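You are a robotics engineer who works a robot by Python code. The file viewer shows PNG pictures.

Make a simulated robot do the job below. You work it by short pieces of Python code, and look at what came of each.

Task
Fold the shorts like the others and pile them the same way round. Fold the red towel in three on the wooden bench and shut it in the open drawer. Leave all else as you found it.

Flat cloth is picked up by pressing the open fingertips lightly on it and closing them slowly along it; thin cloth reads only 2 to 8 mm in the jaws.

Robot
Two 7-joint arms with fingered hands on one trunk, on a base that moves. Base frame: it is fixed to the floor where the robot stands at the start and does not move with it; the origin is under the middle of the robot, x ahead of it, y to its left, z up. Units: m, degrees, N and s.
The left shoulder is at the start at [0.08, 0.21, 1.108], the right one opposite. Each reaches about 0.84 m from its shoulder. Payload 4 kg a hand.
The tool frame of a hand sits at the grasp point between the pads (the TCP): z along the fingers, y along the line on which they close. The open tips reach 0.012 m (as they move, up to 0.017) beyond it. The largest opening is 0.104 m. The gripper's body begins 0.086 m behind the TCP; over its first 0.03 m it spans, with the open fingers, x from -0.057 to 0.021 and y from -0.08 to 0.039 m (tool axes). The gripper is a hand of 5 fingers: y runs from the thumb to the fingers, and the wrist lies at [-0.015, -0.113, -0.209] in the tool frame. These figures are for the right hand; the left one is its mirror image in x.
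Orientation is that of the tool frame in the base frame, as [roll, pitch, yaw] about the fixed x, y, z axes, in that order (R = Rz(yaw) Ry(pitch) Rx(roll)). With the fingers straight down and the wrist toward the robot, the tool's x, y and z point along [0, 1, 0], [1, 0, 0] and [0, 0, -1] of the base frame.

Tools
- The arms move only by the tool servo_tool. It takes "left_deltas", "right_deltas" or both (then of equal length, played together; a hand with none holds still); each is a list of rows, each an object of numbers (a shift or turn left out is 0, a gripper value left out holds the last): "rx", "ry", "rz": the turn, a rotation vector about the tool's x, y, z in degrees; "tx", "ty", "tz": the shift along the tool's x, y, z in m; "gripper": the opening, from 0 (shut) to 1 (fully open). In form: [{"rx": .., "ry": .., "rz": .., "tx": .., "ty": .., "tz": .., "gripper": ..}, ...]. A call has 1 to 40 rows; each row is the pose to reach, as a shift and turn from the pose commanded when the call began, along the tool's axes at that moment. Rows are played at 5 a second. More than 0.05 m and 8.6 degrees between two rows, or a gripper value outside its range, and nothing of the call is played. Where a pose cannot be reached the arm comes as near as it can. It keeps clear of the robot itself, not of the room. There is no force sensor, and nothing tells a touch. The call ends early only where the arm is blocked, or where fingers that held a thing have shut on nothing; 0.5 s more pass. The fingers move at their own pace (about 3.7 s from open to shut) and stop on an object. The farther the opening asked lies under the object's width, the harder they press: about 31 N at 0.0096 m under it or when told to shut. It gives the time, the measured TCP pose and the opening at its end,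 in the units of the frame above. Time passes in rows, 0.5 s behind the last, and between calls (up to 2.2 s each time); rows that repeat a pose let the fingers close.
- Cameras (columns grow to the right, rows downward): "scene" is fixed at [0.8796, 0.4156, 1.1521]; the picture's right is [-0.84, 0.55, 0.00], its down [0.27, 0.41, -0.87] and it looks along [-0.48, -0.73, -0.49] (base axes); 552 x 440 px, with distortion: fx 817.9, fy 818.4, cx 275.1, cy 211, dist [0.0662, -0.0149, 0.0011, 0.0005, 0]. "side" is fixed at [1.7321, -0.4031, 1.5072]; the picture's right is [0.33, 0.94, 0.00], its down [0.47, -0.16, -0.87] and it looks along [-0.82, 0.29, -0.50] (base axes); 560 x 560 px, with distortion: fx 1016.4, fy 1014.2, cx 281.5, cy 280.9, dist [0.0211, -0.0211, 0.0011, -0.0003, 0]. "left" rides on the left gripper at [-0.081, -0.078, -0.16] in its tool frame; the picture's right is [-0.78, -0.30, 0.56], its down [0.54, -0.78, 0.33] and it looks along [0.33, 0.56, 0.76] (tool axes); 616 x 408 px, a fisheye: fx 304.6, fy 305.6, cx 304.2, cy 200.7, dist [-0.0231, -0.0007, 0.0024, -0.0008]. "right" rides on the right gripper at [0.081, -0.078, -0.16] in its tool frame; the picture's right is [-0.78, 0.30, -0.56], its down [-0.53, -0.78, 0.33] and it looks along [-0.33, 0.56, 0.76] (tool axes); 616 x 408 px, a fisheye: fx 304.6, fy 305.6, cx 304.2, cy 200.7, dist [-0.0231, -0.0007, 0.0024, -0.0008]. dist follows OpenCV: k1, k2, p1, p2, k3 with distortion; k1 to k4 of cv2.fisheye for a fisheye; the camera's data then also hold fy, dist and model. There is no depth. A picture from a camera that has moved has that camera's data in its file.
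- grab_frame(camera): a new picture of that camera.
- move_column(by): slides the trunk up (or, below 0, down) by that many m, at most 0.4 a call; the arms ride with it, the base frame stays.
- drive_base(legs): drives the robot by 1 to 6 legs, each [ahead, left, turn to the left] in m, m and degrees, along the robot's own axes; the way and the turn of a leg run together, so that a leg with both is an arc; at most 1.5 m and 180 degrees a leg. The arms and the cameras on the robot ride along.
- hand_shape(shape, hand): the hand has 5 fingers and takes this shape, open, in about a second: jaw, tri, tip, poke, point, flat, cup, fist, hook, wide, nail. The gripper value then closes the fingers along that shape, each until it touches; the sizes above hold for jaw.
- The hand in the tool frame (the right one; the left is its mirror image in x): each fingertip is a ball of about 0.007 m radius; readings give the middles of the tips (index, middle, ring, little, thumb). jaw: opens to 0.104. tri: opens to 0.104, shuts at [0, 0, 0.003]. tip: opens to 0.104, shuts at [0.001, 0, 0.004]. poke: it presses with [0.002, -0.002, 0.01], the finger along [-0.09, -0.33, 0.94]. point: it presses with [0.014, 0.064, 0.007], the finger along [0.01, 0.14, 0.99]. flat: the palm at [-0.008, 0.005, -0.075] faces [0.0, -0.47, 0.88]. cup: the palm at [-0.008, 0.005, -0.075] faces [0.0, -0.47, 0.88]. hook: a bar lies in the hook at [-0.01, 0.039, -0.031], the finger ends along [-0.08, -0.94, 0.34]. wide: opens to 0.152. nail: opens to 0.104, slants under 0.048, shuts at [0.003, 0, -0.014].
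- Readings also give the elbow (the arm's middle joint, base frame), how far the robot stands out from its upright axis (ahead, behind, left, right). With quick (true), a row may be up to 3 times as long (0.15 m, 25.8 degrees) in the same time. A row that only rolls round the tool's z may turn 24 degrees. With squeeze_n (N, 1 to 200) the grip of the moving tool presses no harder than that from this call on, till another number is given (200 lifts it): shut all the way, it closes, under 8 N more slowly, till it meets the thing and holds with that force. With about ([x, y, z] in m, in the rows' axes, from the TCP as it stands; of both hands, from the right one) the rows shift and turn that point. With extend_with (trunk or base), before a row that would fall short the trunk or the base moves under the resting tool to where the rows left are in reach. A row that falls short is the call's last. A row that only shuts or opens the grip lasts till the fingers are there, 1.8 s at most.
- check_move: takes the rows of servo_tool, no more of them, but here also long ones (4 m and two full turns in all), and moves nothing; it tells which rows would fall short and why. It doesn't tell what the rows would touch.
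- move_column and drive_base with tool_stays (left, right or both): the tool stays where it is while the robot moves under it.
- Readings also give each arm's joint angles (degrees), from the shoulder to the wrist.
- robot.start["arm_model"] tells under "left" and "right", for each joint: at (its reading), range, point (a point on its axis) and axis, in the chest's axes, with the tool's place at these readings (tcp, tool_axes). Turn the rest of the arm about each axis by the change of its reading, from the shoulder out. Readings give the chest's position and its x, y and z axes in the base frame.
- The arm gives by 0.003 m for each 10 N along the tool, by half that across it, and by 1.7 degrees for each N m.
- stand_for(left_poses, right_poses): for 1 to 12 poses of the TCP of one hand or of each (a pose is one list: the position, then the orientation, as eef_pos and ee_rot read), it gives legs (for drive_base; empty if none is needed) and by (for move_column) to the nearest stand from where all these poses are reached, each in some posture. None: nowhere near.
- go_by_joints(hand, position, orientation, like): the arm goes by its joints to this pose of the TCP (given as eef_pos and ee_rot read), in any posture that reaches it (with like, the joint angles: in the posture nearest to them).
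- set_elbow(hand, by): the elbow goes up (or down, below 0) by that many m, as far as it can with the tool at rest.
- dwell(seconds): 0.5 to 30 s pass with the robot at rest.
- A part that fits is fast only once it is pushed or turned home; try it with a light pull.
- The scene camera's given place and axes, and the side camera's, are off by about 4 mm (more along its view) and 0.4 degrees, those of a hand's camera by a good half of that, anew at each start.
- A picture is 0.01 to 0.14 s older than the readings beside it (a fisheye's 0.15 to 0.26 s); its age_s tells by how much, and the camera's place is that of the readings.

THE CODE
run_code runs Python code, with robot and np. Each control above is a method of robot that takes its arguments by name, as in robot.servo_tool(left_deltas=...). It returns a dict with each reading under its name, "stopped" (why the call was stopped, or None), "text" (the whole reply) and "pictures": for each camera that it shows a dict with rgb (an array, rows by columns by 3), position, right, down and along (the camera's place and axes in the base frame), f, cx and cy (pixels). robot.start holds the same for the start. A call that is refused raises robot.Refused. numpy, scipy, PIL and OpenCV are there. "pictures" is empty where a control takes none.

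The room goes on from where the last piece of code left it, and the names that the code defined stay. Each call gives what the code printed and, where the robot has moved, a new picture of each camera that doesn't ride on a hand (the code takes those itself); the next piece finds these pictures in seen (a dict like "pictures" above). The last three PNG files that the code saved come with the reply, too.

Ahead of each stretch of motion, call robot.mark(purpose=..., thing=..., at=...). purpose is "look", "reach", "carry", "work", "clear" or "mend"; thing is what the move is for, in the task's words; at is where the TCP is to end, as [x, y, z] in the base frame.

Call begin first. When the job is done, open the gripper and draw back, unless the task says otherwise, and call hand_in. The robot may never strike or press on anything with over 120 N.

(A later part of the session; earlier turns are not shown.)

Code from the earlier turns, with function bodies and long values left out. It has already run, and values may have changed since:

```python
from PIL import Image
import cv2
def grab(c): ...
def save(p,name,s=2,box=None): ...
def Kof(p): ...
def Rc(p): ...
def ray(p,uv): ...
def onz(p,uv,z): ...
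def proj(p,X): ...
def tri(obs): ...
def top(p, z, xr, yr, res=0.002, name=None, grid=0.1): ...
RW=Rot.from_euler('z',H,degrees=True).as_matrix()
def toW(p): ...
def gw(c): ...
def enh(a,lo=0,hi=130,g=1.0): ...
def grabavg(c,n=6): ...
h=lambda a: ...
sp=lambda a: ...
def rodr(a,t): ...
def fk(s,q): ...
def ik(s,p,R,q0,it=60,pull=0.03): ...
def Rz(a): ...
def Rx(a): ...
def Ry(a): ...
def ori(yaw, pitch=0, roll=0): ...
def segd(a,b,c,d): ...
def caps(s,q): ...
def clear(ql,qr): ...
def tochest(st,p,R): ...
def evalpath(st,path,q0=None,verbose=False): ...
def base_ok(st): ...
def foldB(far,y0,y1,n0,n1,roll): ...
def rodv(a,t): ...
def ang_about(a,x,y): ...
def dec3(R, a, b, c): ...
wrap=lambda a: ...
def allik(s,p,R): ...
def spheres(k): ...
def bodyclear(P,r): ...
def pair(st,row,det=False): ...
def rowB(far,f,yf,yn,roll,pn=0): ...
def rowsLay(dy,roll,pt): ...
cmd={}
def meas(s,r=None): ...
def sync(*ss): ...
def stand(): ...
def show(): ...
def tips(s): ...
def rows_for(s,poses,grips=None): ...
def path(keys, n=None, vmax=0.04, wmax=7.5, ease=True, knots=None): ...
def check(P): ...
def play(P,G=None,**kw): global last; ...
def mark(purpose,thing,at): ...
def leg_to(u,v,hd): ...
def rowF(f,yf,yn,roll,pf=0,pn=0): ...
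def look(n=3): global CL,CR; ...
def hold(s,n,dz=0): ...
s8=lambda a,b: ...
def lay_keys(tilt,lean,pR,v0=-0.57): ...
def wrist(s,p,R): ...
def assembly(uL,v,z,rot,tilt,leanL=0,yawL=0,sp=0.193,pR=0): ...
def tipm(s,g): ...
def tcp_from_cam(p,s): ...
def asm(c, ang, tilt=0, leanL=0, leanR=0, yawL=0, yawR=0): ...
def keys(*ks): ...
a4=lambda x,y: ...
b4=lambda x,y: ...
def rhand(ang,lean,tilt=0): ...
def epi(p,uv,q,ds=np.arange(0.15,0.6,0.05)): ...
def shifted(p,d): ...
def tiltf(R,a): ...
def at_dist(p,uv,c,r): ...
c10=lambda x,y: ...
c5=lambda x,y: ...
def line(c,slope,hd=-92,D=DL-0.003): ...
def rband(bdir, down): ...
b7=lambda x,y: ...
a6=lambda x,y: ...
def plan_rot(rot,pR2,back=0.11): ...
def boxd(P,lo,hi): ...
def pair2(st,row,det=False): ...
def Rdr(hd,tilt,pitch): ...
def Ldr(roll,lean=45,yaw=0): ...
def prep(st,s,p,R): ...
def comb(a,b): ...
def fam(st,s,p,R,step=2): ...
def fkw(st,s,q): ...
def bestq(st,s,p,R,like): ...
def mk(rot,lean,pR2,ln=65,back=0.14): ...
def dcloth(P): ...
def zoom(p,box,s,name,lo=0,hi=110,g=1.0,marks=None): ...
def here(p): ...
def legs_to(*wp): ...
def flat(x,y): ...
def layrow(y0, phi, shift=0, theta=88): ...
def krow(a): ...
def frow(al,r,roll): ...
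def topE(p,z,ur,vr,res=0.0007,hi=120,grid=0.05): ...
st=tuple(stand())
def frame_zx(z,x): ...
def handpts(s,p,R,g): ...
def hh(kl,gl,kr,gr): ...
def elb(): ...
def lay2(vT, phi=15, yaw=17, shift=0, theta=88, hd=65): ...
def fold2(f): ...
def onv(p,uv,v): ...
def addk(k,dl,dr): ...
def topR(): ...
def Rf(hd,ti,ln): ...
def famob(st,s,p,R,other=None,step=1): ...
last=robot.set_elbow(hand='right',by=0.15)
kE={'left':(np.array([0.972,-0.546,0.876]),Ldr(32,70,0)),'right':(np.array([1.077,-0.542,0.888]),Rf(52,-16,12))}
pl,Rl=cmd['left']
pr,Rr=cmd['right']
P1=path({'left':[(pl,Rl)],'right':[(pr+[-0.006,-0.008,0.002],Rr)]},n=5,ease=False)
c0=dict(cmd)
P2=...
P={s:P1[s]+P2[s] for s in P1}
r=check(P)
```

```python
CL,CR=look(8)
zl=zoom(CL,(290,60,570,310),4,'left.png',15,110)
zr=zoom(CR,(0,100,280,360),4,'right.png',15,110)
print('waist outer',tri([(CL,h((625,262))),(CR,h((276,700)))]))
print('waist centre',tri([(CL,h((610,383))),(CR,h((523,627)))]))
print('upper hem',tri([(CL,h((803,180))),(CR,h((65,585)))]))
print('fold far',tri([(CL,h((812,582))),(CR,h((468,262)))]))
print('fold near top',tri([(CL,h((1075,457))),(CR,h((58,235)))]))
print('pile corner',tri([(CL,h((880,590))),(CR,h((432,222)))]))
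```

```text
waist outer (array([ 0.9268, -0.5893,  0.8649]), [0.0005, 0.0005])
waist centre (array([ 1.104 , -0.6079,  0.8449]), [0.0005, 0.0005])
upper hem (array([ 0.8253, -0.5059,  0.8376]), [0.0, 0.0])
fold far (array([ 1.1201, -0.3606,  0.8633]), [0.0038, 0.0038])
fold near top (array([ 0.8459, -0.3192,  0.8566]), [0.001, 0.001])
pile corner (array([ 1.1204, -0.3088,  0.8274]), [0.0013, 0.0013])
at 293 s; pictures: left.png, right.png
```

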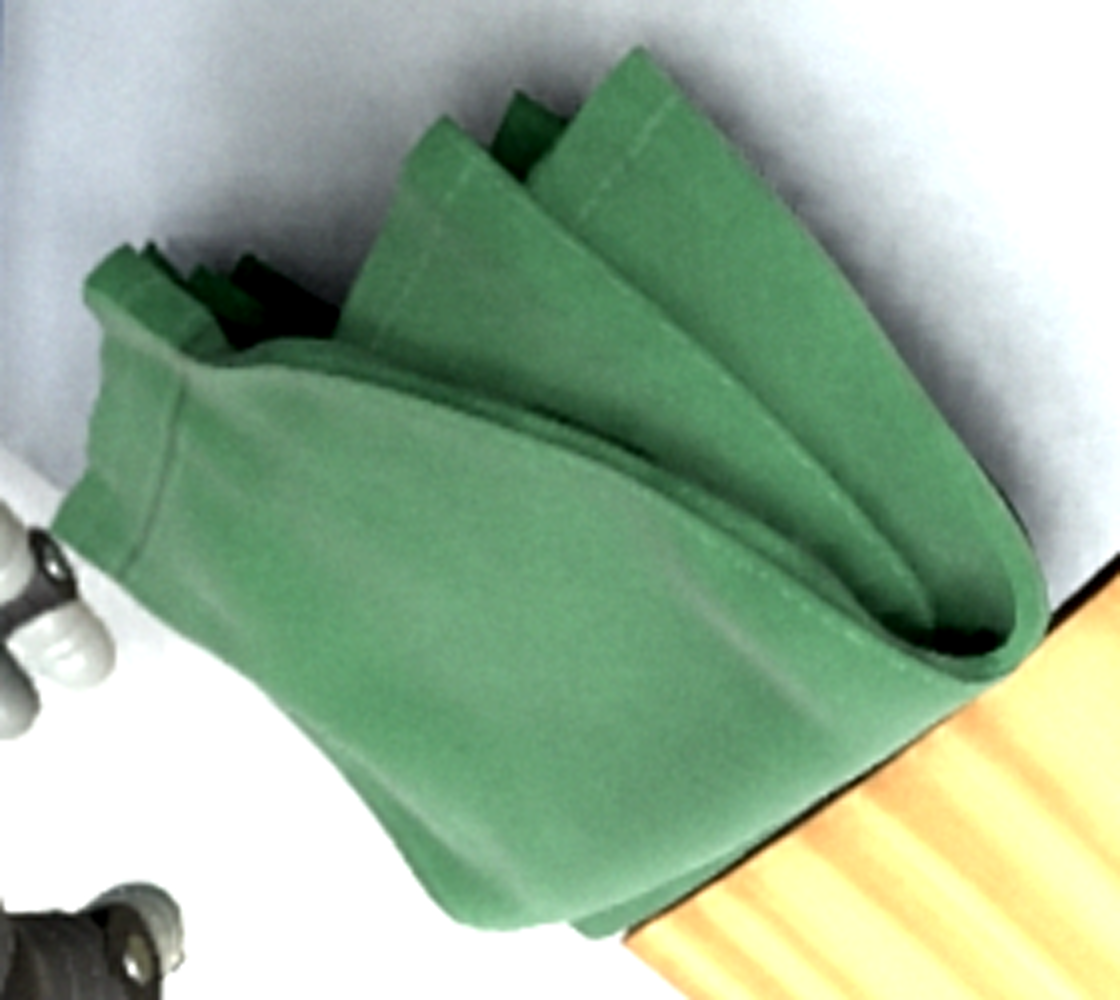

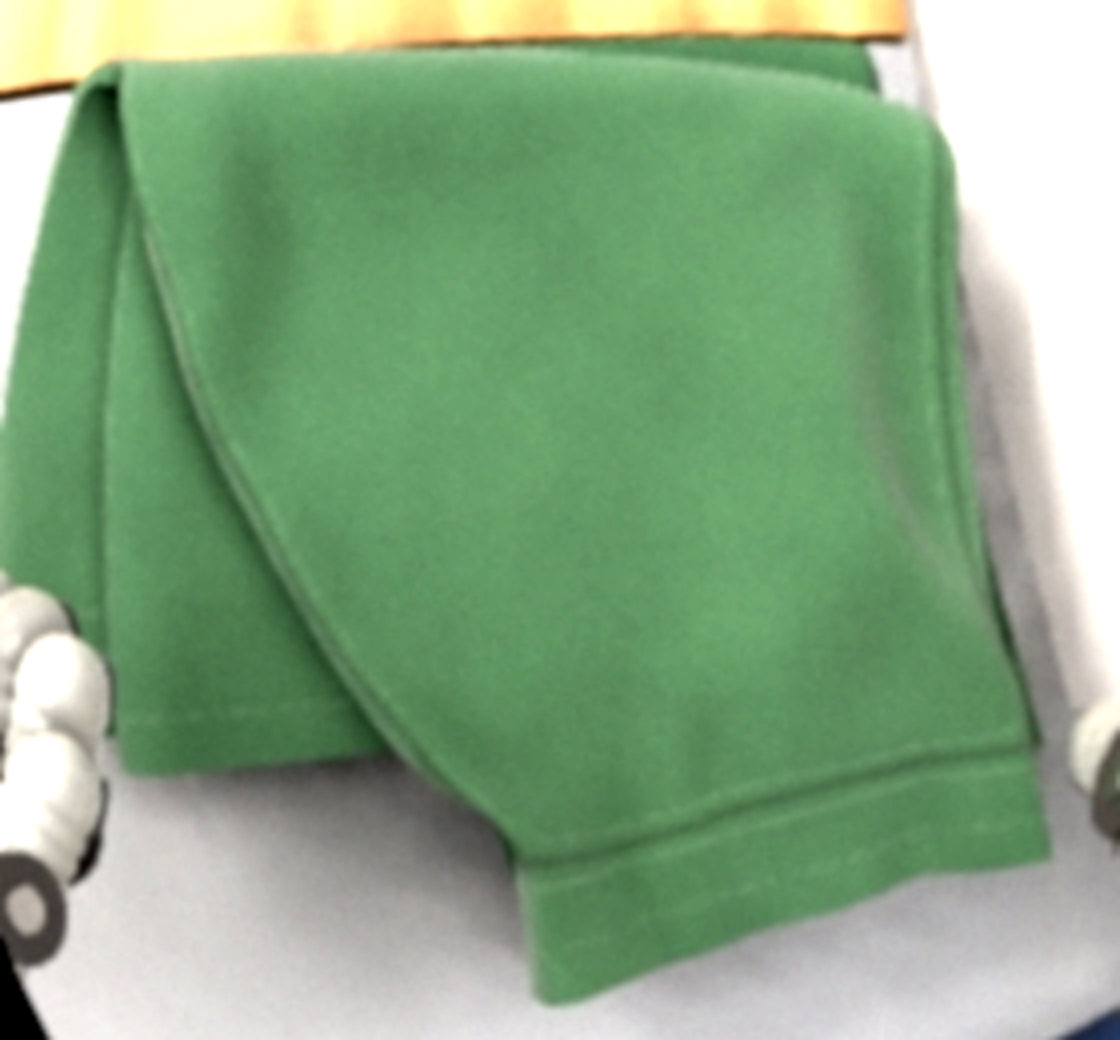

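```python
res=[]
for s2 in [(0.25,0.26,10,1.25),(0.25,0.28,20,1.25),(0.2,0.28,15,1.25),(0.3,0.28,20,1.25)]:
    for u_,z_,pit in [(0.66,1.1,0),(0.70,1.1,-10),(0.66,1.05,0),(0.70,1.15,0)]:
        k={'left':((u_,0.70,z_),ori(0,pit)),'right':((u_,0.26,z_),ori(0,pit))}
        print(s2,round(base_ok(s2),3),u_,z_,pit,pair2(s2,k,True))
```

```text
(0.25, 0.26, 10, 1.25) 0.05 0.66 1.1 0 (np.float64(0.071), np.float64(0.222), np.float64(0.352), np.float64(0.262), array([ 68.,  63., -49., 101.,  63., -94.,   2.]), array([ 29., 106., -84., 121.,  71., -95., 102.]))
(0.25, 0.26, 10, 1.25) 0.05 0.7 1.1 -10 (np.float64(0.08), np.float64(0.222), np.float64(0.415), np.float64(0.325), array([ 62.,  79., -61.,  85.,  72., -91.,   6.]), array([ 31., 104., -84., 107.,  78., -90.,  86.]))
(0.25, 0.26, 10, 1.25) 0.05 0.66 1.05 0 (np.float64(0.082), np.float64(0.222), np.float64(0.347), np.float64(0.256), array([ 69.,  54., -51., 102.,  55., -91.,  -3.]), array([ 27.,  97., -92., 122.,  59., -94., 105.]))
(0.25, 0.26, 10, 1.25) 0.05 0.7 1.15 0 (np.float64(0.063), np.float64(0.222), np.float64(0.393), np.float64(0.306), array([ 58.,  71., -42.,  91.,  62., -98.,   2.]), array([ 30., 105., -75., 111.,  72., -99.,  89.]))
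(0.25, 0.28, 20, 1.25) 0.03 0.66 1.1 0 (np.float64(0.063), np.float64(0.222), np.float64(0.368), np.float64(0.212), array([ 46.,  60., -42.,  97.,  53., -98.,   2.]), array([ 47., 107., -80., 131.,  74., -96., 104.]))
(0.25, 0.28, 20, 1.25) 0.03 0.7 1.1 -10 (np.float64(0.079), np.float64(0.222), np.float64(0.436), np.float64(0.277), array([ 41.,  75., -54.,  80.,  63., -94.,   6.]), array([ 51., 104., -80., 117.,  80., -91.,  88.]))
(0.25, 0.28, 20, 1.25) 0.03 0.66 1.05 0 (np.float64(0.057), np.float64(0.158), np.float64(0.363), np.float64(0.204), array([ 39.,  47., -31.,  98.,  40., -99.,  -8.]), array([-79.,  52.,  67., 133., -60., -95., -14.]))
(0.25, 0.28, 20, 1.25) 0.03 0.7 1.15 0 (np.float64(0.053), np.float64(0.222), np.float64(0.411), np.float64(0.259), array([  36.,   69.,  -36.,   86.,   52., -101.,    2.]), array([  49.,  104.,  -69.,  121.,   76., -102.,   90.]))
(0.2, 0.28, 15, 1.25) 0.03 0.66 1.1 0 (np.float64(0.082), np.float64(0.222), np.float64(0.393), np.float64(0.269), array([ 51.,  67., -49.,  91.,  57., -91.,   5.]), array([ 42., 103., -83., 119.,  68., -91.,  93.]))
(0.2, 0.28, 15, 1.25) 0.03 0.7 1.1 -10 (np.float64(0.087), np.float64(0.222), np.float64(0.462), np.float64(0.339), array([ 41.,  78., -54.,  72.,  62., -92.,   4.]), array([ 42., 102., -83., 104.,  77., -88.,  78.]))
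(0.2, 0.28, 15, 1.25) 0.03 0.66 1.05 0 (np.float64(0.103), np.float64(0.222), np.float64(0.389), np.float64(0.263), array([ 51.,  57., -49.,  92.,  50., -88.,   1.]), array([ 41.,  96., -91., 121.,  57., -89.,  96.]))
(0.2, 0.28, 15, 1.25) 0.03 0.7 1.15 0 (np.float64(0.075), np.float64(0.222), np.float64(0.437), np.float64(0.316), array([ 42.,  75., -43.,  79.,  57., -93.,   4.]), array([ 42., 102., -74., 109.,  70., -96.,  80.]))
(0.3, 0.28, 20, 1.25) 0.03 0.66 1.1 0 (np.float64(0.037), np.float64(0.222), np.float64(0.329), np.float64(0.179), array([  53.,   57.,  -42.,  106.,   56., -102.,    2.]), array([ 41., 112., -77., 138.,  81., -99., 117.]))
(0.3, 0.28, 20, 1.25) 0.03 0.7 1.1 -10 (np.float64(0.068), np.float64(0.222), np.float64(0.394), np.float64(0.237), array([ 49.,  73., -54.,  91.,  65., -98.,   8.]), array([ 50., 107., -78., 126.,  84., -93.,  97.]))
(0.3, 0.28, 20, 1.25) 0.03 0.66 1.05 0 (np.float64(0.029), np.float64(0.212), np.float64(0.324), np.float64(0.169), array([  46.,   43.,  -33.,  107.,   43., -104.,   -9.]), array([ -87.,   41.,   60.,  140.,  -63., -105.,   -5.]))
(0.3, 0.28, 20, 1.25) 0.03 0.7 1.15 0 (np.float64(0.04), np.float64(0.222), np.float64(0.371), np.float64(0.224), array([  48.,   70.,  -42.,   96.,   61., -100.,    7.]), array([  47.,  108.,  -66.,  129.,   83., -105.,  100.]))
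at 293 s; pictures: none, as the robot has not moved
```

```python
stT=(0.25,0.22,10); st=tuple(stand()); dR=Rz(st[2]-stT[2])
kV={'left':(here((0.70,0.68,1.12)),dR@ori(0,-5)),'right':(here((0.68,0.24,1.12)),dR@ori(0,-5))}
P=path(keys(kV),vmax=0.04,wmax=6)
print([round(float(pair2(st,{s:P[s][i] for s in P})),3) for i in range(0,len(P['left']),2)]); r=check(P)
if 'every row' in r['text']:
    mark('reach','red towel',(0.68,0.24,1.12))
    play(P,{'left':0.6,'right':0.6}); show(); elb()
    last=robot.drive_base(legs=legs_to((0.235,-0.33,18),stT)); sync(); show(); look(5)
```

```text
[0.092, 0.087, 0.086, 0.091, 0.103, 0.122, 0.125, 0.12, 0.105, 0.089, 0.075, 0.067]
every row is in reach
left fingertips at the last pose, as now bent (base frame): [[0.473, 0.467, 1.112], [0.458, 0.477, 1.112], [0.446, 0.487, 1.116], [0.434, 0.497, 1.128], [0.44, 0.43, 1.117]]
right fingertips at the last pose, as now bent (base frame): [[0.815, 0.211, 1.113], [0.829, 0.201, 1.113], [0.843, 0.192, 1.116], [0.857, 0.186, 1.129], [0.796, 0.172, 1.118]]
t 298.7 stopped None stand [ 0.325 -0.517 25.09   1.252]
left [0.6393 0.0433 1.1177] err [-0.2 -0.5 -2.3] rot [-0.1 -0.   0.1] w 0.0611 q [48.8, 63.1, -28.4, 86.6, 47.2, -107.5, -8.3]
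right [ 0.735  -0.3856  1.1197] err [ 0.3  0.7 -0.3] rot [-0.2  0.1  0.1] w 0.0614 q [24.4, 99.6, -76.5, 110.9, 71.6, -102.2, 92.4]
{'left': array([ 0.371, -0.042,  1.101]), 'right': array([ 0.783, -0.69 ,  1.297])}
t 303.7 stopped None stand [ 0.251  0.218 10.029  1.252]
left [0.7005 0.6797 1.1173] err [0. 0. 0.] rot [0. 0. 0.] w 0.0611 q [48.8, 63.2, -28.4, 86.5, 47.2, -107.5, -8.3]
right [0.682  0.2404 1.1193] err [0. 0. 0.] rot [0. 0. 0.] w 0.0614 q [24.4, 99.6, -76.6, 110.8, 71.5, -102.1, 92.3]
at 304 s; pictures: scene, side, left.png, right.png
```

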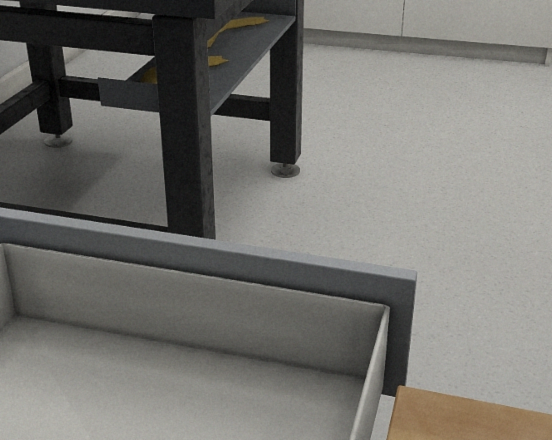

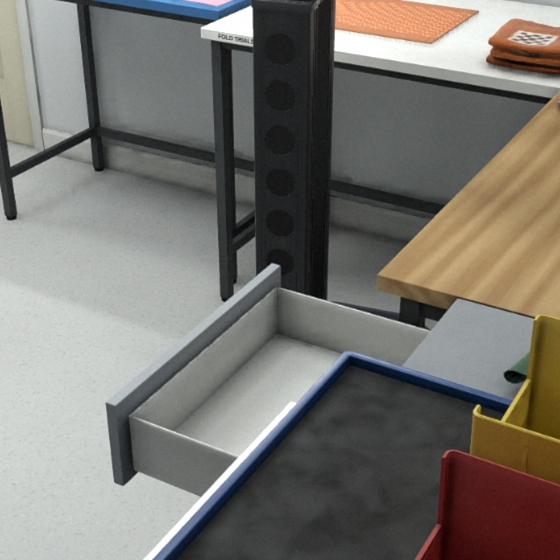

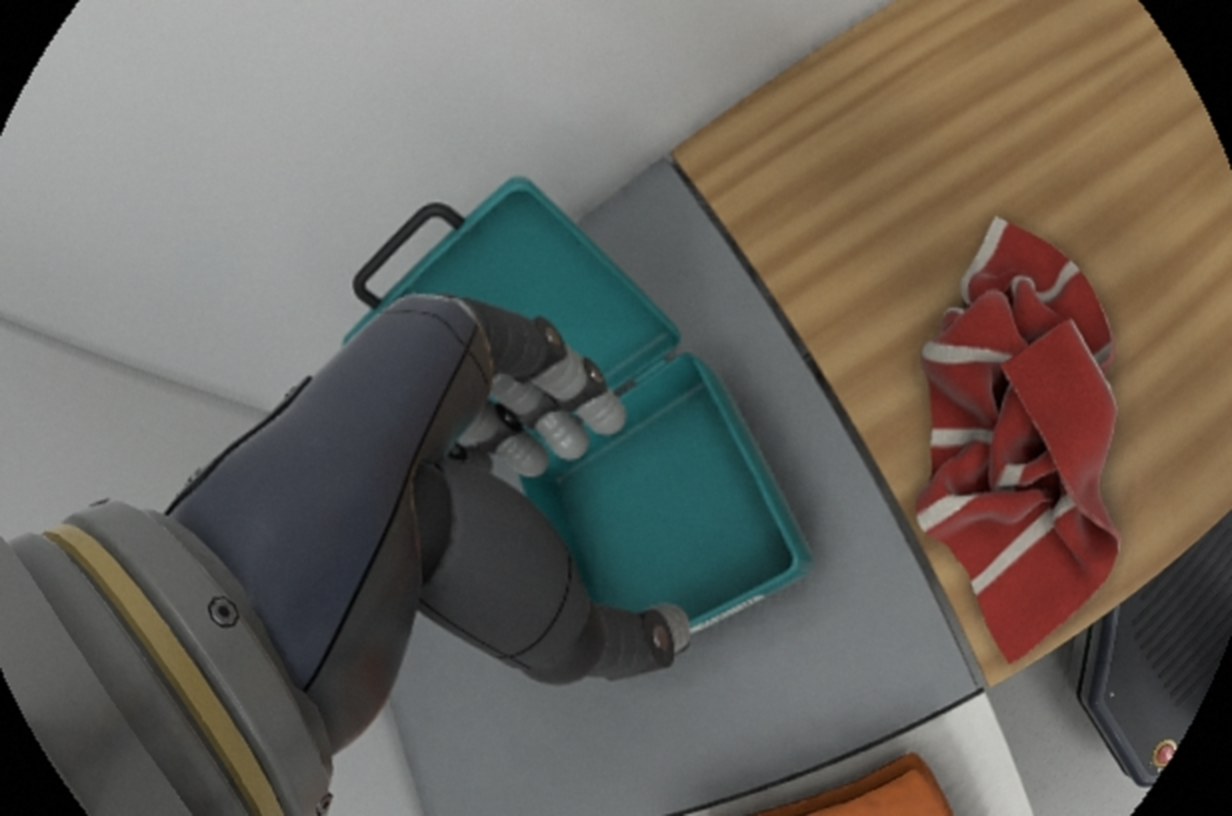

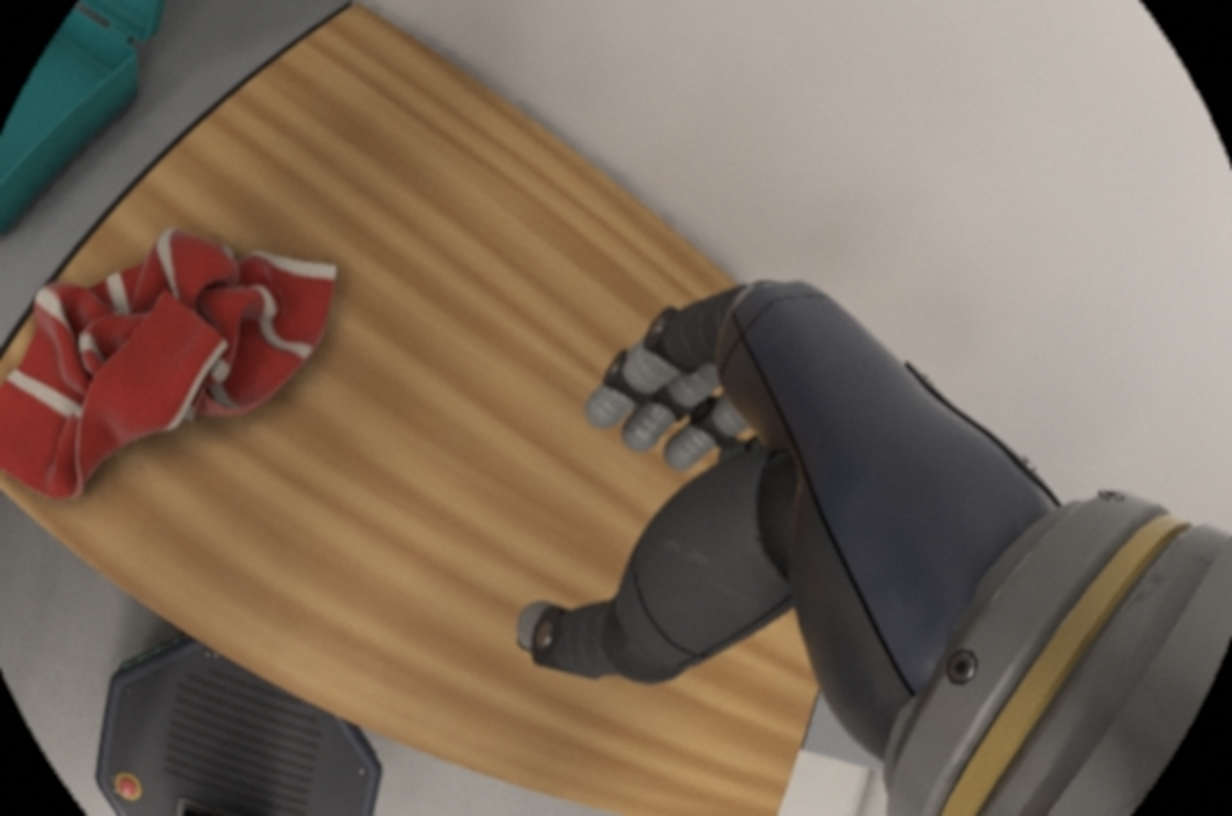

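```python
CL,CR=look(10)
zl=zoom(CL,(440,95,580,345),5,'left.png',10,190)
zr=zoom(CR,(0,100,180,260),6,'right.png',10,190)
a=topE(CL,0.81,(0.5,0.98),(0.3,0.65),0.0006,hi=190); b_=topE(CR,0.81,(0.5,0.98),(0.3,0.65),0.0006,hi=190); Image.fromarray(np.hstack([a,b_])).save('top.png')
CL0,CR0=CL,CR
```

```text
at 304 s; pictures: left.png, right.png, top.png
```

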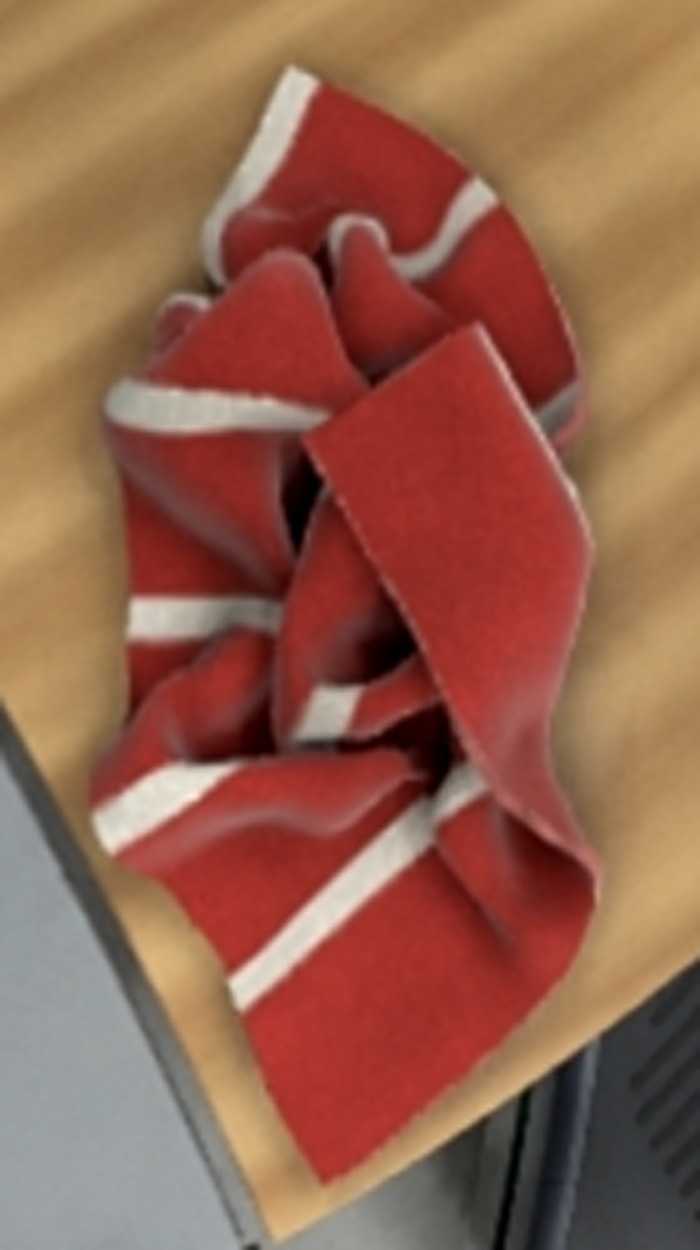

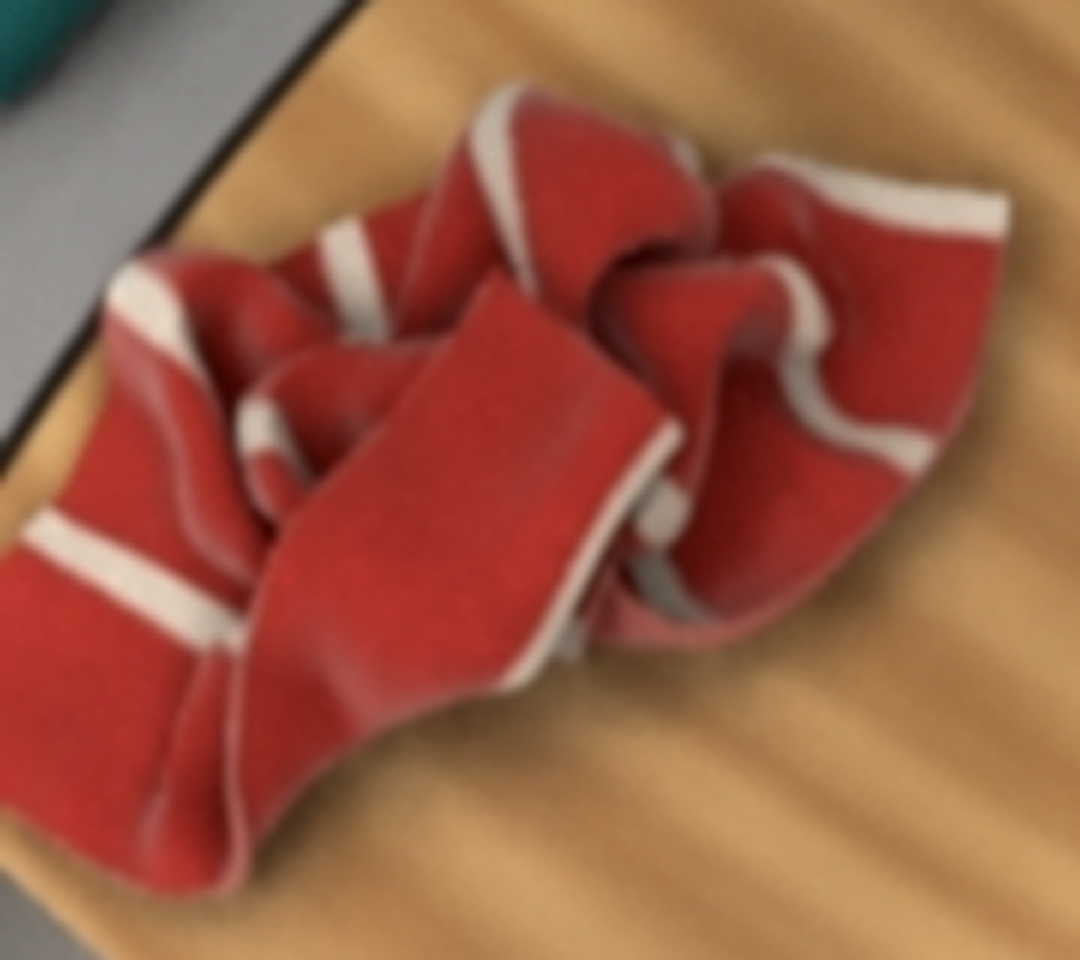

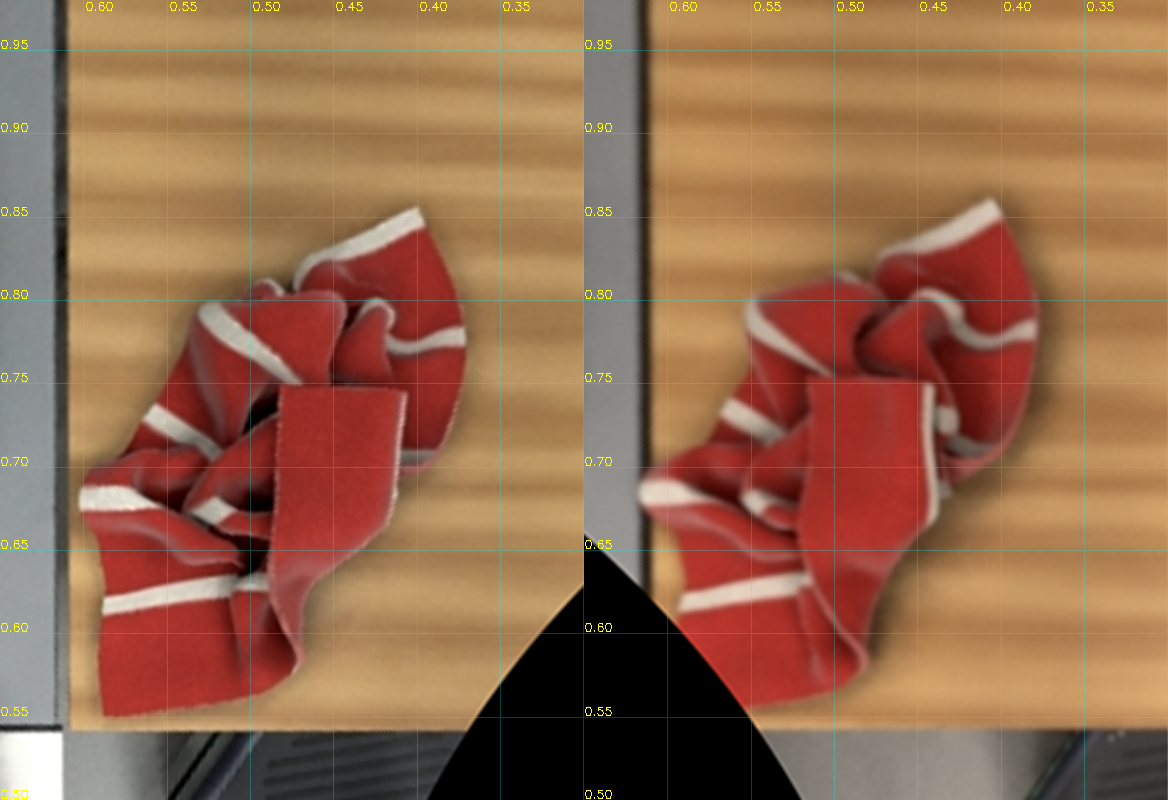

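```python
pp={'B':((305,437),(497,272)),'flap stripe':((478,323),(674,420)),'flap knee':((592,545),(505,688)),'loop':((600,880),(235,880)),'C':((295,68),(1008,197)),
'ridge stripe':((325,690),(258,400)),'stripe3 end':((280,615),(368,338)),'stripe3 edge':((128,620),(340,230)),'stripe4 in':((330,417),(528,290)),'stripe4 top':((115,400),(500,105)),'stripe1 edge':((238,995),(35,528)),'stripe2':((103,830),(125,280)),'stripe1 in':((430,822),(215,640))}
for k,(a,b_) in pp.items(): print(k,tri([(CL,zl(*a)),(CR,zr(*b_))]))
print('A',onz(CL,zl(325,1183),0.803))
# plane sweep
def sweep(pa,pb,ur,vr,zs,res=0.001,win=7):
    def t(p,z): return cv2.GaussianBlur(top(p,z,ur,vr,res,None,0).astype(np.float32),(0,0),1.2)
    C=[]
    for z in zs:
        a,b_=t(pa,z),t(pb,z); a=a/a.mean((0,1)); b_=b_/b_.mean((0,1)); 
        fa=np.log(a+0.1); fb=np.log(b_+0.1); d=np.abs(fa-fb).sum(2); C.append(cv2.GaussianBlur(d,(0,0),win/2))
    C=np.array(C); return np.array(zs)[C.argmin(0)]
Z=sweep(CL,CR,(0.55,0.87),(0.36,0.62),np.arange(0.80,0.86,0.002))
im=cv2.applyColorMap(((Z-0.80)/0.06*255).astype(np.uint8),cv2.COLORMAP_JET)[:,:,::-1]
a=top(CL,0.825,(0.55,0.87),(0.36,0.62),0.001,None,0.05)
Image.fromarray(np.hstack([im,a])).resize((2*520*1,2*320)).save('top.png')
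```

```text
B (array([0.7377, 0.4935, 0.8624]), [0.0014, 0.0014])
flap stripe (array([0.733 , 0.4299, 0.8677]), [0.0016, 0.0016])
flap knee (array([0.6628, 0.4327, 0.8488]), [0.0006, 0.0006])
loop (array([0.5835, 0.4755, 0.8277]), [0.0002, 0.0002])
C (array([0.8517, 0.4034, 0.8222]), [0.003, 0.003])
ridge stripe (array([0.6766, 0.5276, 0.8601]), [0.0013, 0.0013])
stripe3 end (array([0.7076, 0.5232, 0.836 ]), [0.0043, 0.0043])
stripe3 edge (array([0.7334, 0.5618, 0.8141]), [0.0013, 0.0013])
stripe4 in (array([0.7386, 0.4836, 0.8621]), [0.0018, 0.0018])
stripe4 top (array([0.7812, 0.5321, 0.8462]), [0.0014, 0.0014])
stripe1 edge (array([0.6169, 0.5871, 0.8156]), [0.0007, 0.0007])
stripe2 (array([0.6811, 0.6004, 0.8312]), [0.0015, 0.0015])
stripe1 in (array([0.6279, 0.5139, 0.8281]), [0.0002, 0.0002])
A [[0.54953094 0.5869373  0.803     ]]
at 304 s; pictures: top.png
```

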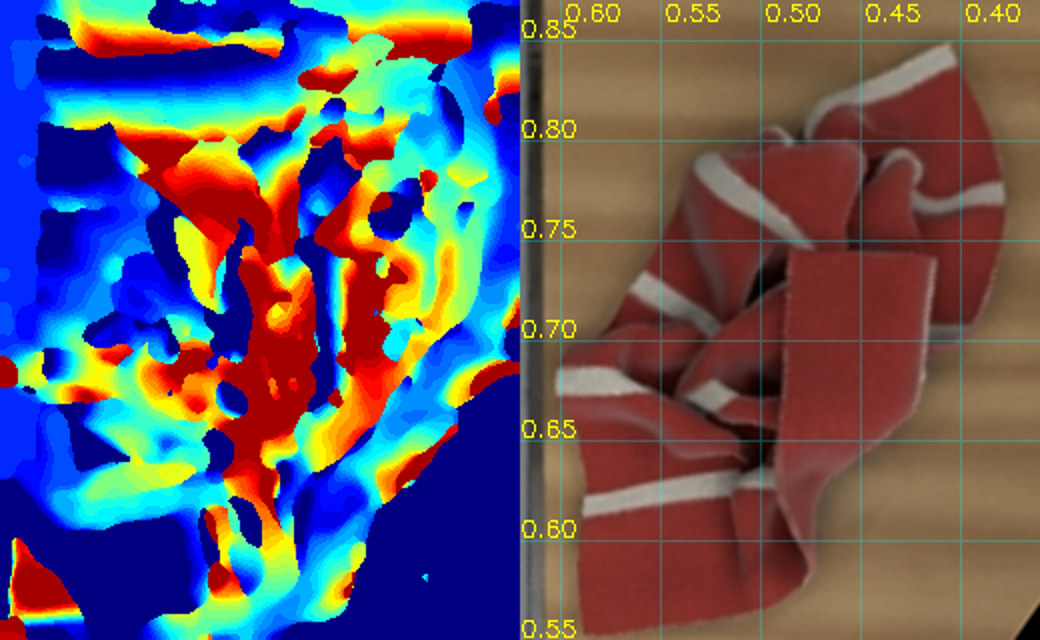

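```python
st=tuple(stand())
gA=0.5; uT=0.554; pA=np.array([uT+0.008+0.052*gA,0.567,0.811]); RA=ori(0)
print(pair2(st,{'left':(pA,RA),'right':cmd['right']},True))
P=path({'left':[((0.62,0.60,0.96),RA),(pA+[0,0,0.035],RA)]},vmax=0.035); r=check(P)
if 'every row' in r['text']:
    mark('reach','red towel (corner)',pA)
    play(P,{'left':gA}); show(); elb(); look(5)
    print(onz(CL,(0,0),0.8))
    a=topE(CL,0.803,(0.5,0.75),(0.45,0.68),0.0004,hi=190); Image.fromarray(a).save('top.png')
```

```text
(np.float64(0.066), np.float64(0.269), np.float64(0.328), np.float64(0.312), array([-80.,  18., 123., 106.,  15., -75., -58.]), array([ 26., 108., -83., 110.,  77., -93.,  94.]))
every row is in reach
left fingertips at the last pose, as now bent (base frame): [[0.106, 0.834, 0.842], [0.095, 0.847, 0.842], [0.084, 0.859, 0.846], [0.076, 0.873, 0.858], [0.043, 0.787, 0.843]]
t 307.2 stopped None stand [ 0.251  0.218 10.021  1.252]
left [0.5884 0.5674 0.8466] err [0.4 0.4 0.6] rot [ 0.  -0.   0.2] w 0.0518 q [67.2, -8.0, -35.1, 112.1, 20.3, -78.0, -42.7]
right [0.682  0.2387 1.1193] err [-0.  -1.7  0. ] rot [ 0.1  0.  -0. ] w 0.0614 q [24.4, 99.5, -76.6, 110.6, 71.5, -102.1, 92.2]
{'left': array([0.269, 0.385, 0.957]), 'right': array([ 0.648, -0.068,  1.297])}
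[[0.04284936 0.2324731  0.8       ]]
at 307 s; pictures: scene, side, left.png, right.png, top.png
```

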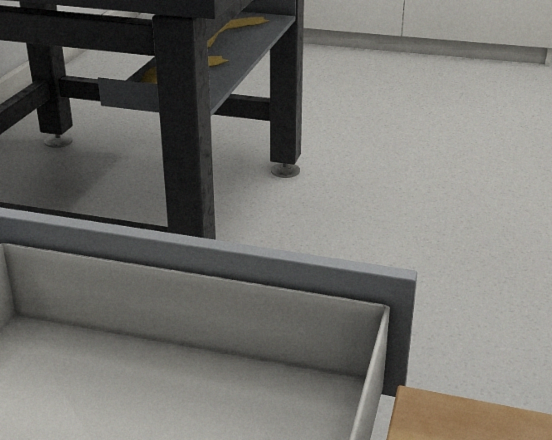

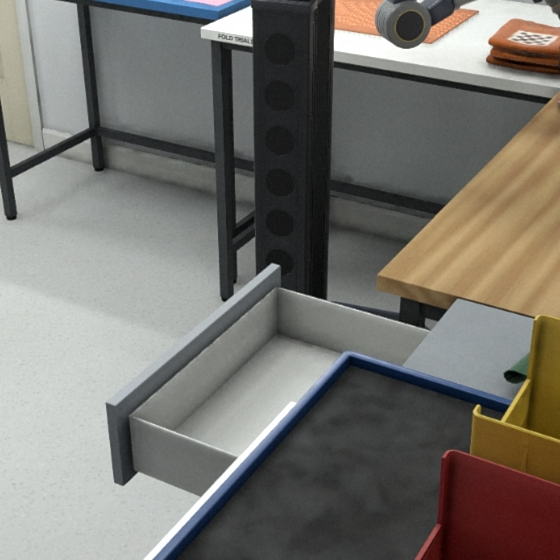

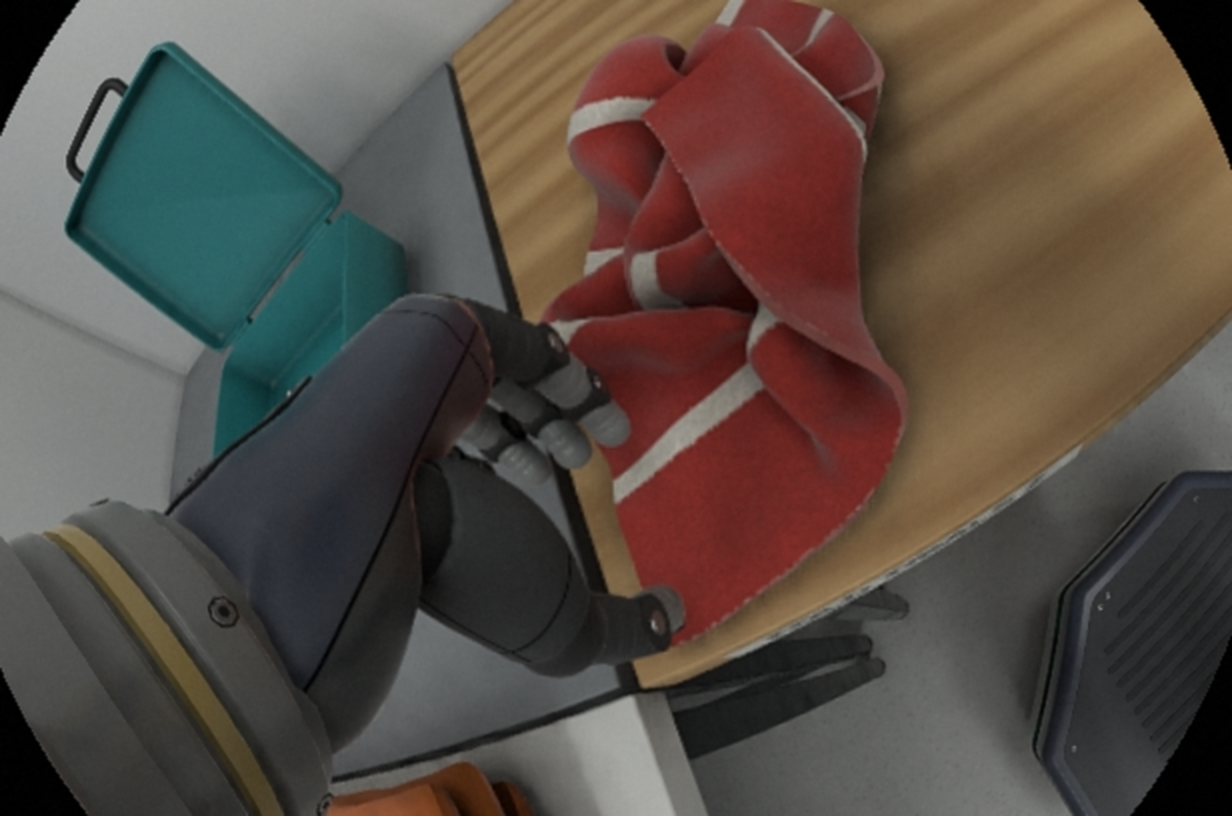

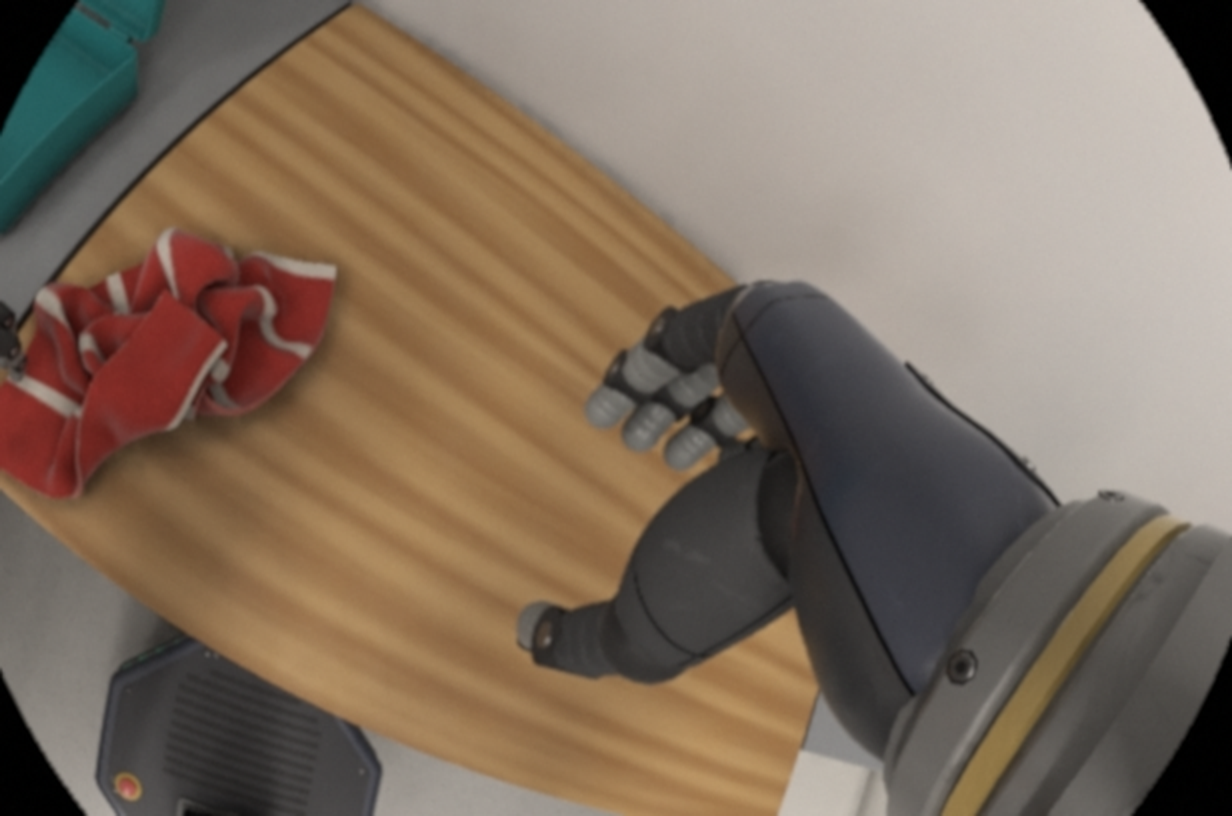

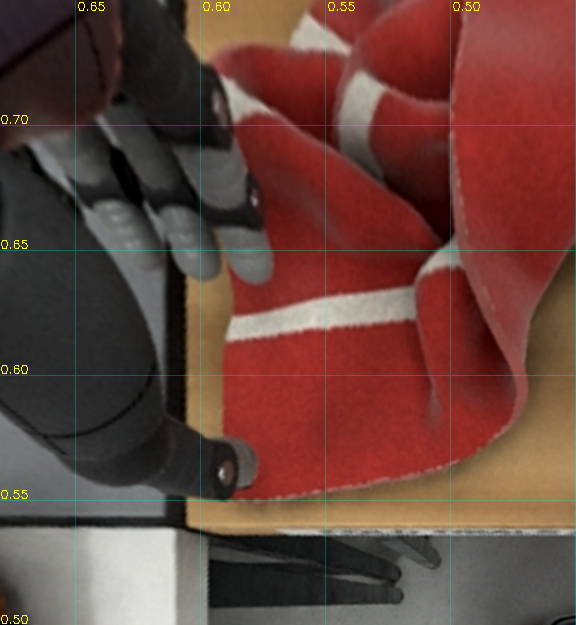

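```python
def pinch_rows(s,pT,R,g0,n=11,hold_n=3,share=1.0):
    # pT: place of the thumb tip in plan and TCP height; the thumb stays (share=1) while the fingers come
    y=R[:,1].copy(); y[2]=0; y/=np.linalg.norm(y); gs=list(np.linspace(g0,0,n+1)[1:])+[0]*hold_n
    p0=np.array(pT,float)+y*(0.008+0.052*g0)
    return p0,[(p0-y*0.052*(g0-g)*share,R) for g in gs],gs
p0,rows_,gs=pinch_rows('left',(0.552,0.567,0.8105),RA,gA)
P=path({'left':[(p0,RA)]},n=4); n=len(P['left']); P['left']+=[P['left'][-1]]+rows_
play(P,{'left':[gA]*(n+1)+gs}); show()
p1=cmd['left'][0]
mark('work','red towel',(0.70,0.3,1.22))
play(path({'left':[(p1+[0.015,-0.01,0.06],RA)]},n=5)); show(); look(3)
```

```text
t 311.5 stopped None stand [ 0.251  0.218 10.021  1.252]
left [0.5612 0.5668 0.8141] err [ 1.2 -0.2  3.6] rot [ 0.1 -0.4  0.2] w 0.0089 q [71.6, -15.6, -30.6, 110.3, 22.3, -74.1, -55.2]
right [0.6819 0.2382 1.1194] err [-0.1 -2.3  0.1] rot [ 0.1  0.  -0. ] w 0.0614 q [24.4, 99.5, -76.7, 110.6, 71.4, -102.0, 92.2]
t 313.0 stopped None stand [ 0.251  0.218 10.021  1.252]
left [0.5754 0.5567 0.8708] err [ 0.4 -0.3  0.3] rot [ 0.  -0.   0.2] w 0.0043 q [68.5, -10.1, -35.8, 118.2, 19.3, -82.6, -42.2]
right [0.682  0.2387 1.1195] err [-0.1 -1.8  0.2] rot [ 0.1  0.  -0. ] w 0.0614 q [24.4, 99.5, -76.7, 110.7, 71.4, -102.0, 92.2]
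at 313 s; pictures: scene, side, left.png, right.png
```

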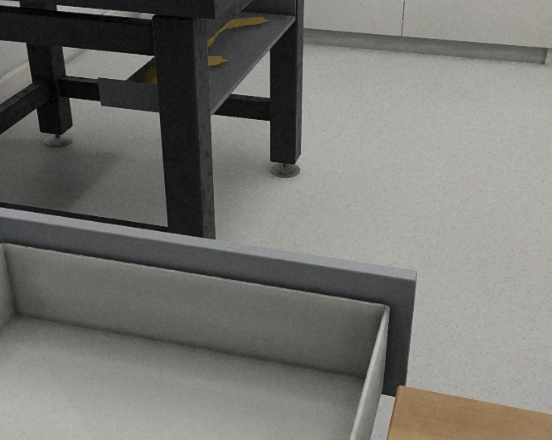

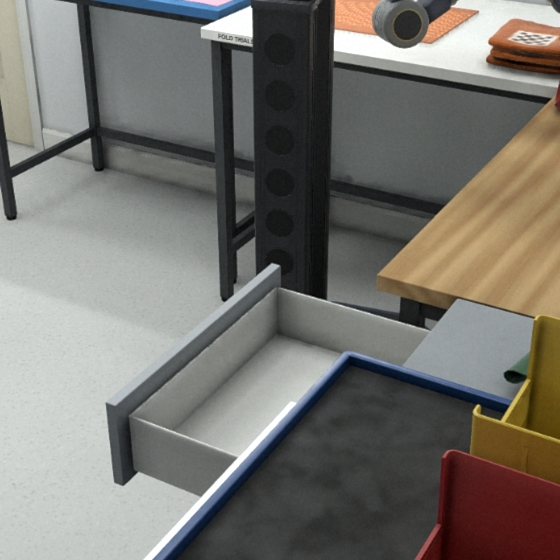

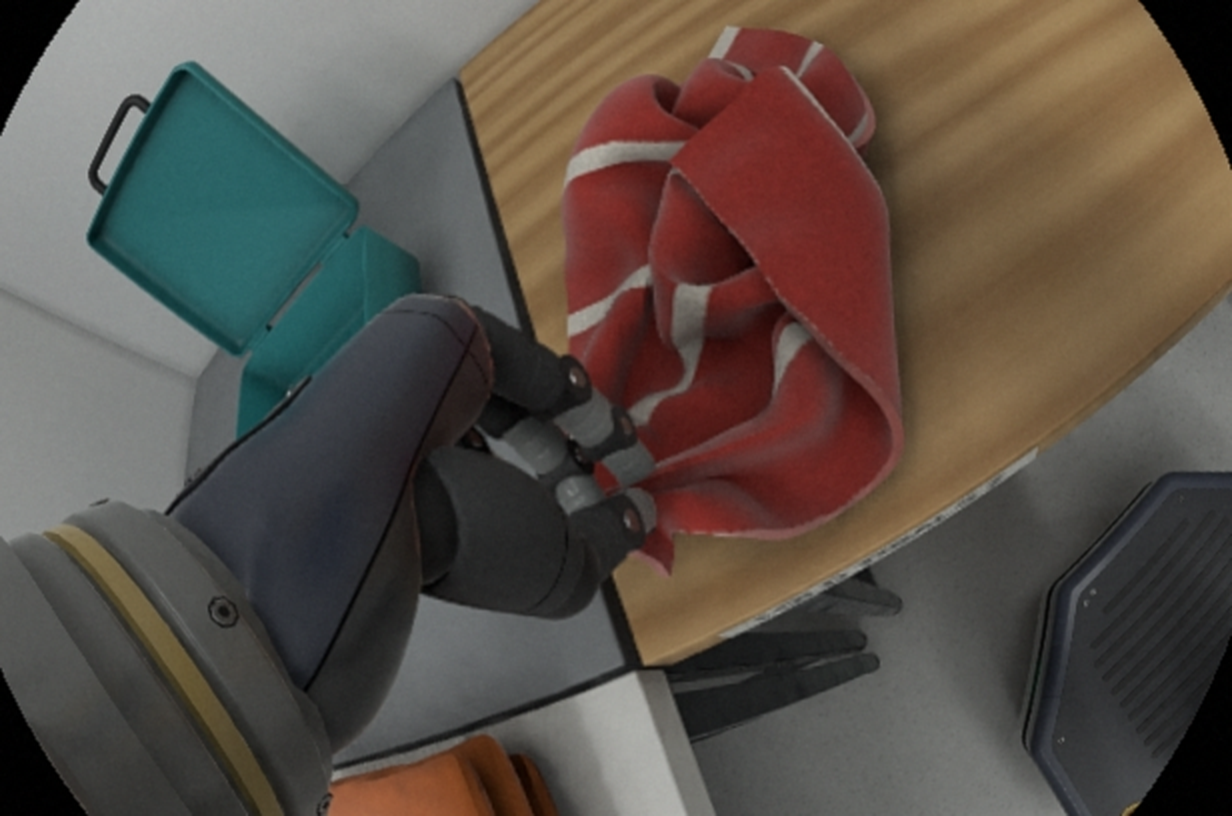

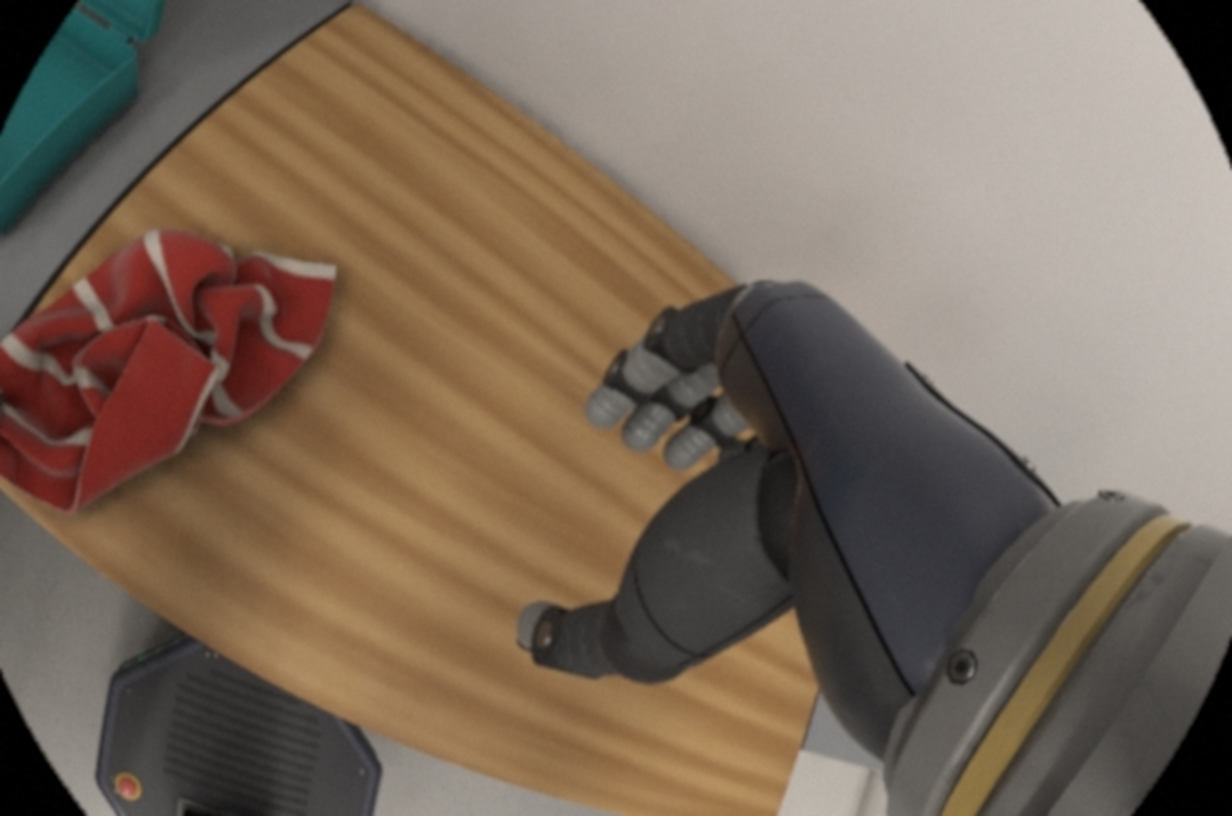

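```python
kL=(np.array([0.76,0.42,1.24]),ori(0,15)); kR=(np.array([0.66,0.12,1.08]),ori(15,0))
P=path({'left':[((0.64,0.52,1.02),ori(0,5)),kL],'right':[((0.67,0.18,1.10),ori(8,-2)),kR]},vmax=0.03,wmax=5)
print([round(float(pair2(st,{s:P[s][i] for s in P})),3) for i in range(0,len(P['left']),2)]); r=check(P)
if 'every row' in r['text']:
    play(P); last=robot.dwell(seconds=1.0); show(); elb(); look(4)
```

```text
[0.066, 0.072, 0.084, 0.087, 0.079, 0.07, 0.062, 0.056, 0.054]
every row is in reach
left fingertips at the last pose, as now bent (base frame): [[0.315, 0.819, 1.239], [0.298, 0.827, 1.24], [0.286, 0.839, 1.242], [0.274, 0.849, 1.254], [0.302, 0.811, 1.24]]
right fingertips at the last pose, as now bent (base frame): [[0.437, 0.557, 1.076], [0.451, 0.547, 1.076], [0.466, 0.539, 1.079], [0.478, 0.532, 1.092], [0.398, 0.489, 1.077]]
t 319.0 stopped None stand [ 0.251  0.218 10.021  1.251]
left [0.7596 0.4198 1.2396] err [-0.4 -0.2 -0.4] rot [ 0.1 -0.  -0.1] w 0.0023 q [24.9, 80.0, -40.8, 103.3, 43.2, -104.2, 36.4]
right [0.6598 0.1195 1.0798] err [-0.2 -0.5 -0.2] rot [-0.2  0.  -0.1] w 0.0614 q [61.4, 91.2, -78.0, 134.3, 64.9, -83.9, 68.2]
{'left': array([0.525, 0.617, 1.184]), 'right': array([ 0.538, -0.222,  1.253])}
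at 322 s; pictures: scene, side, left.png, right.png
```

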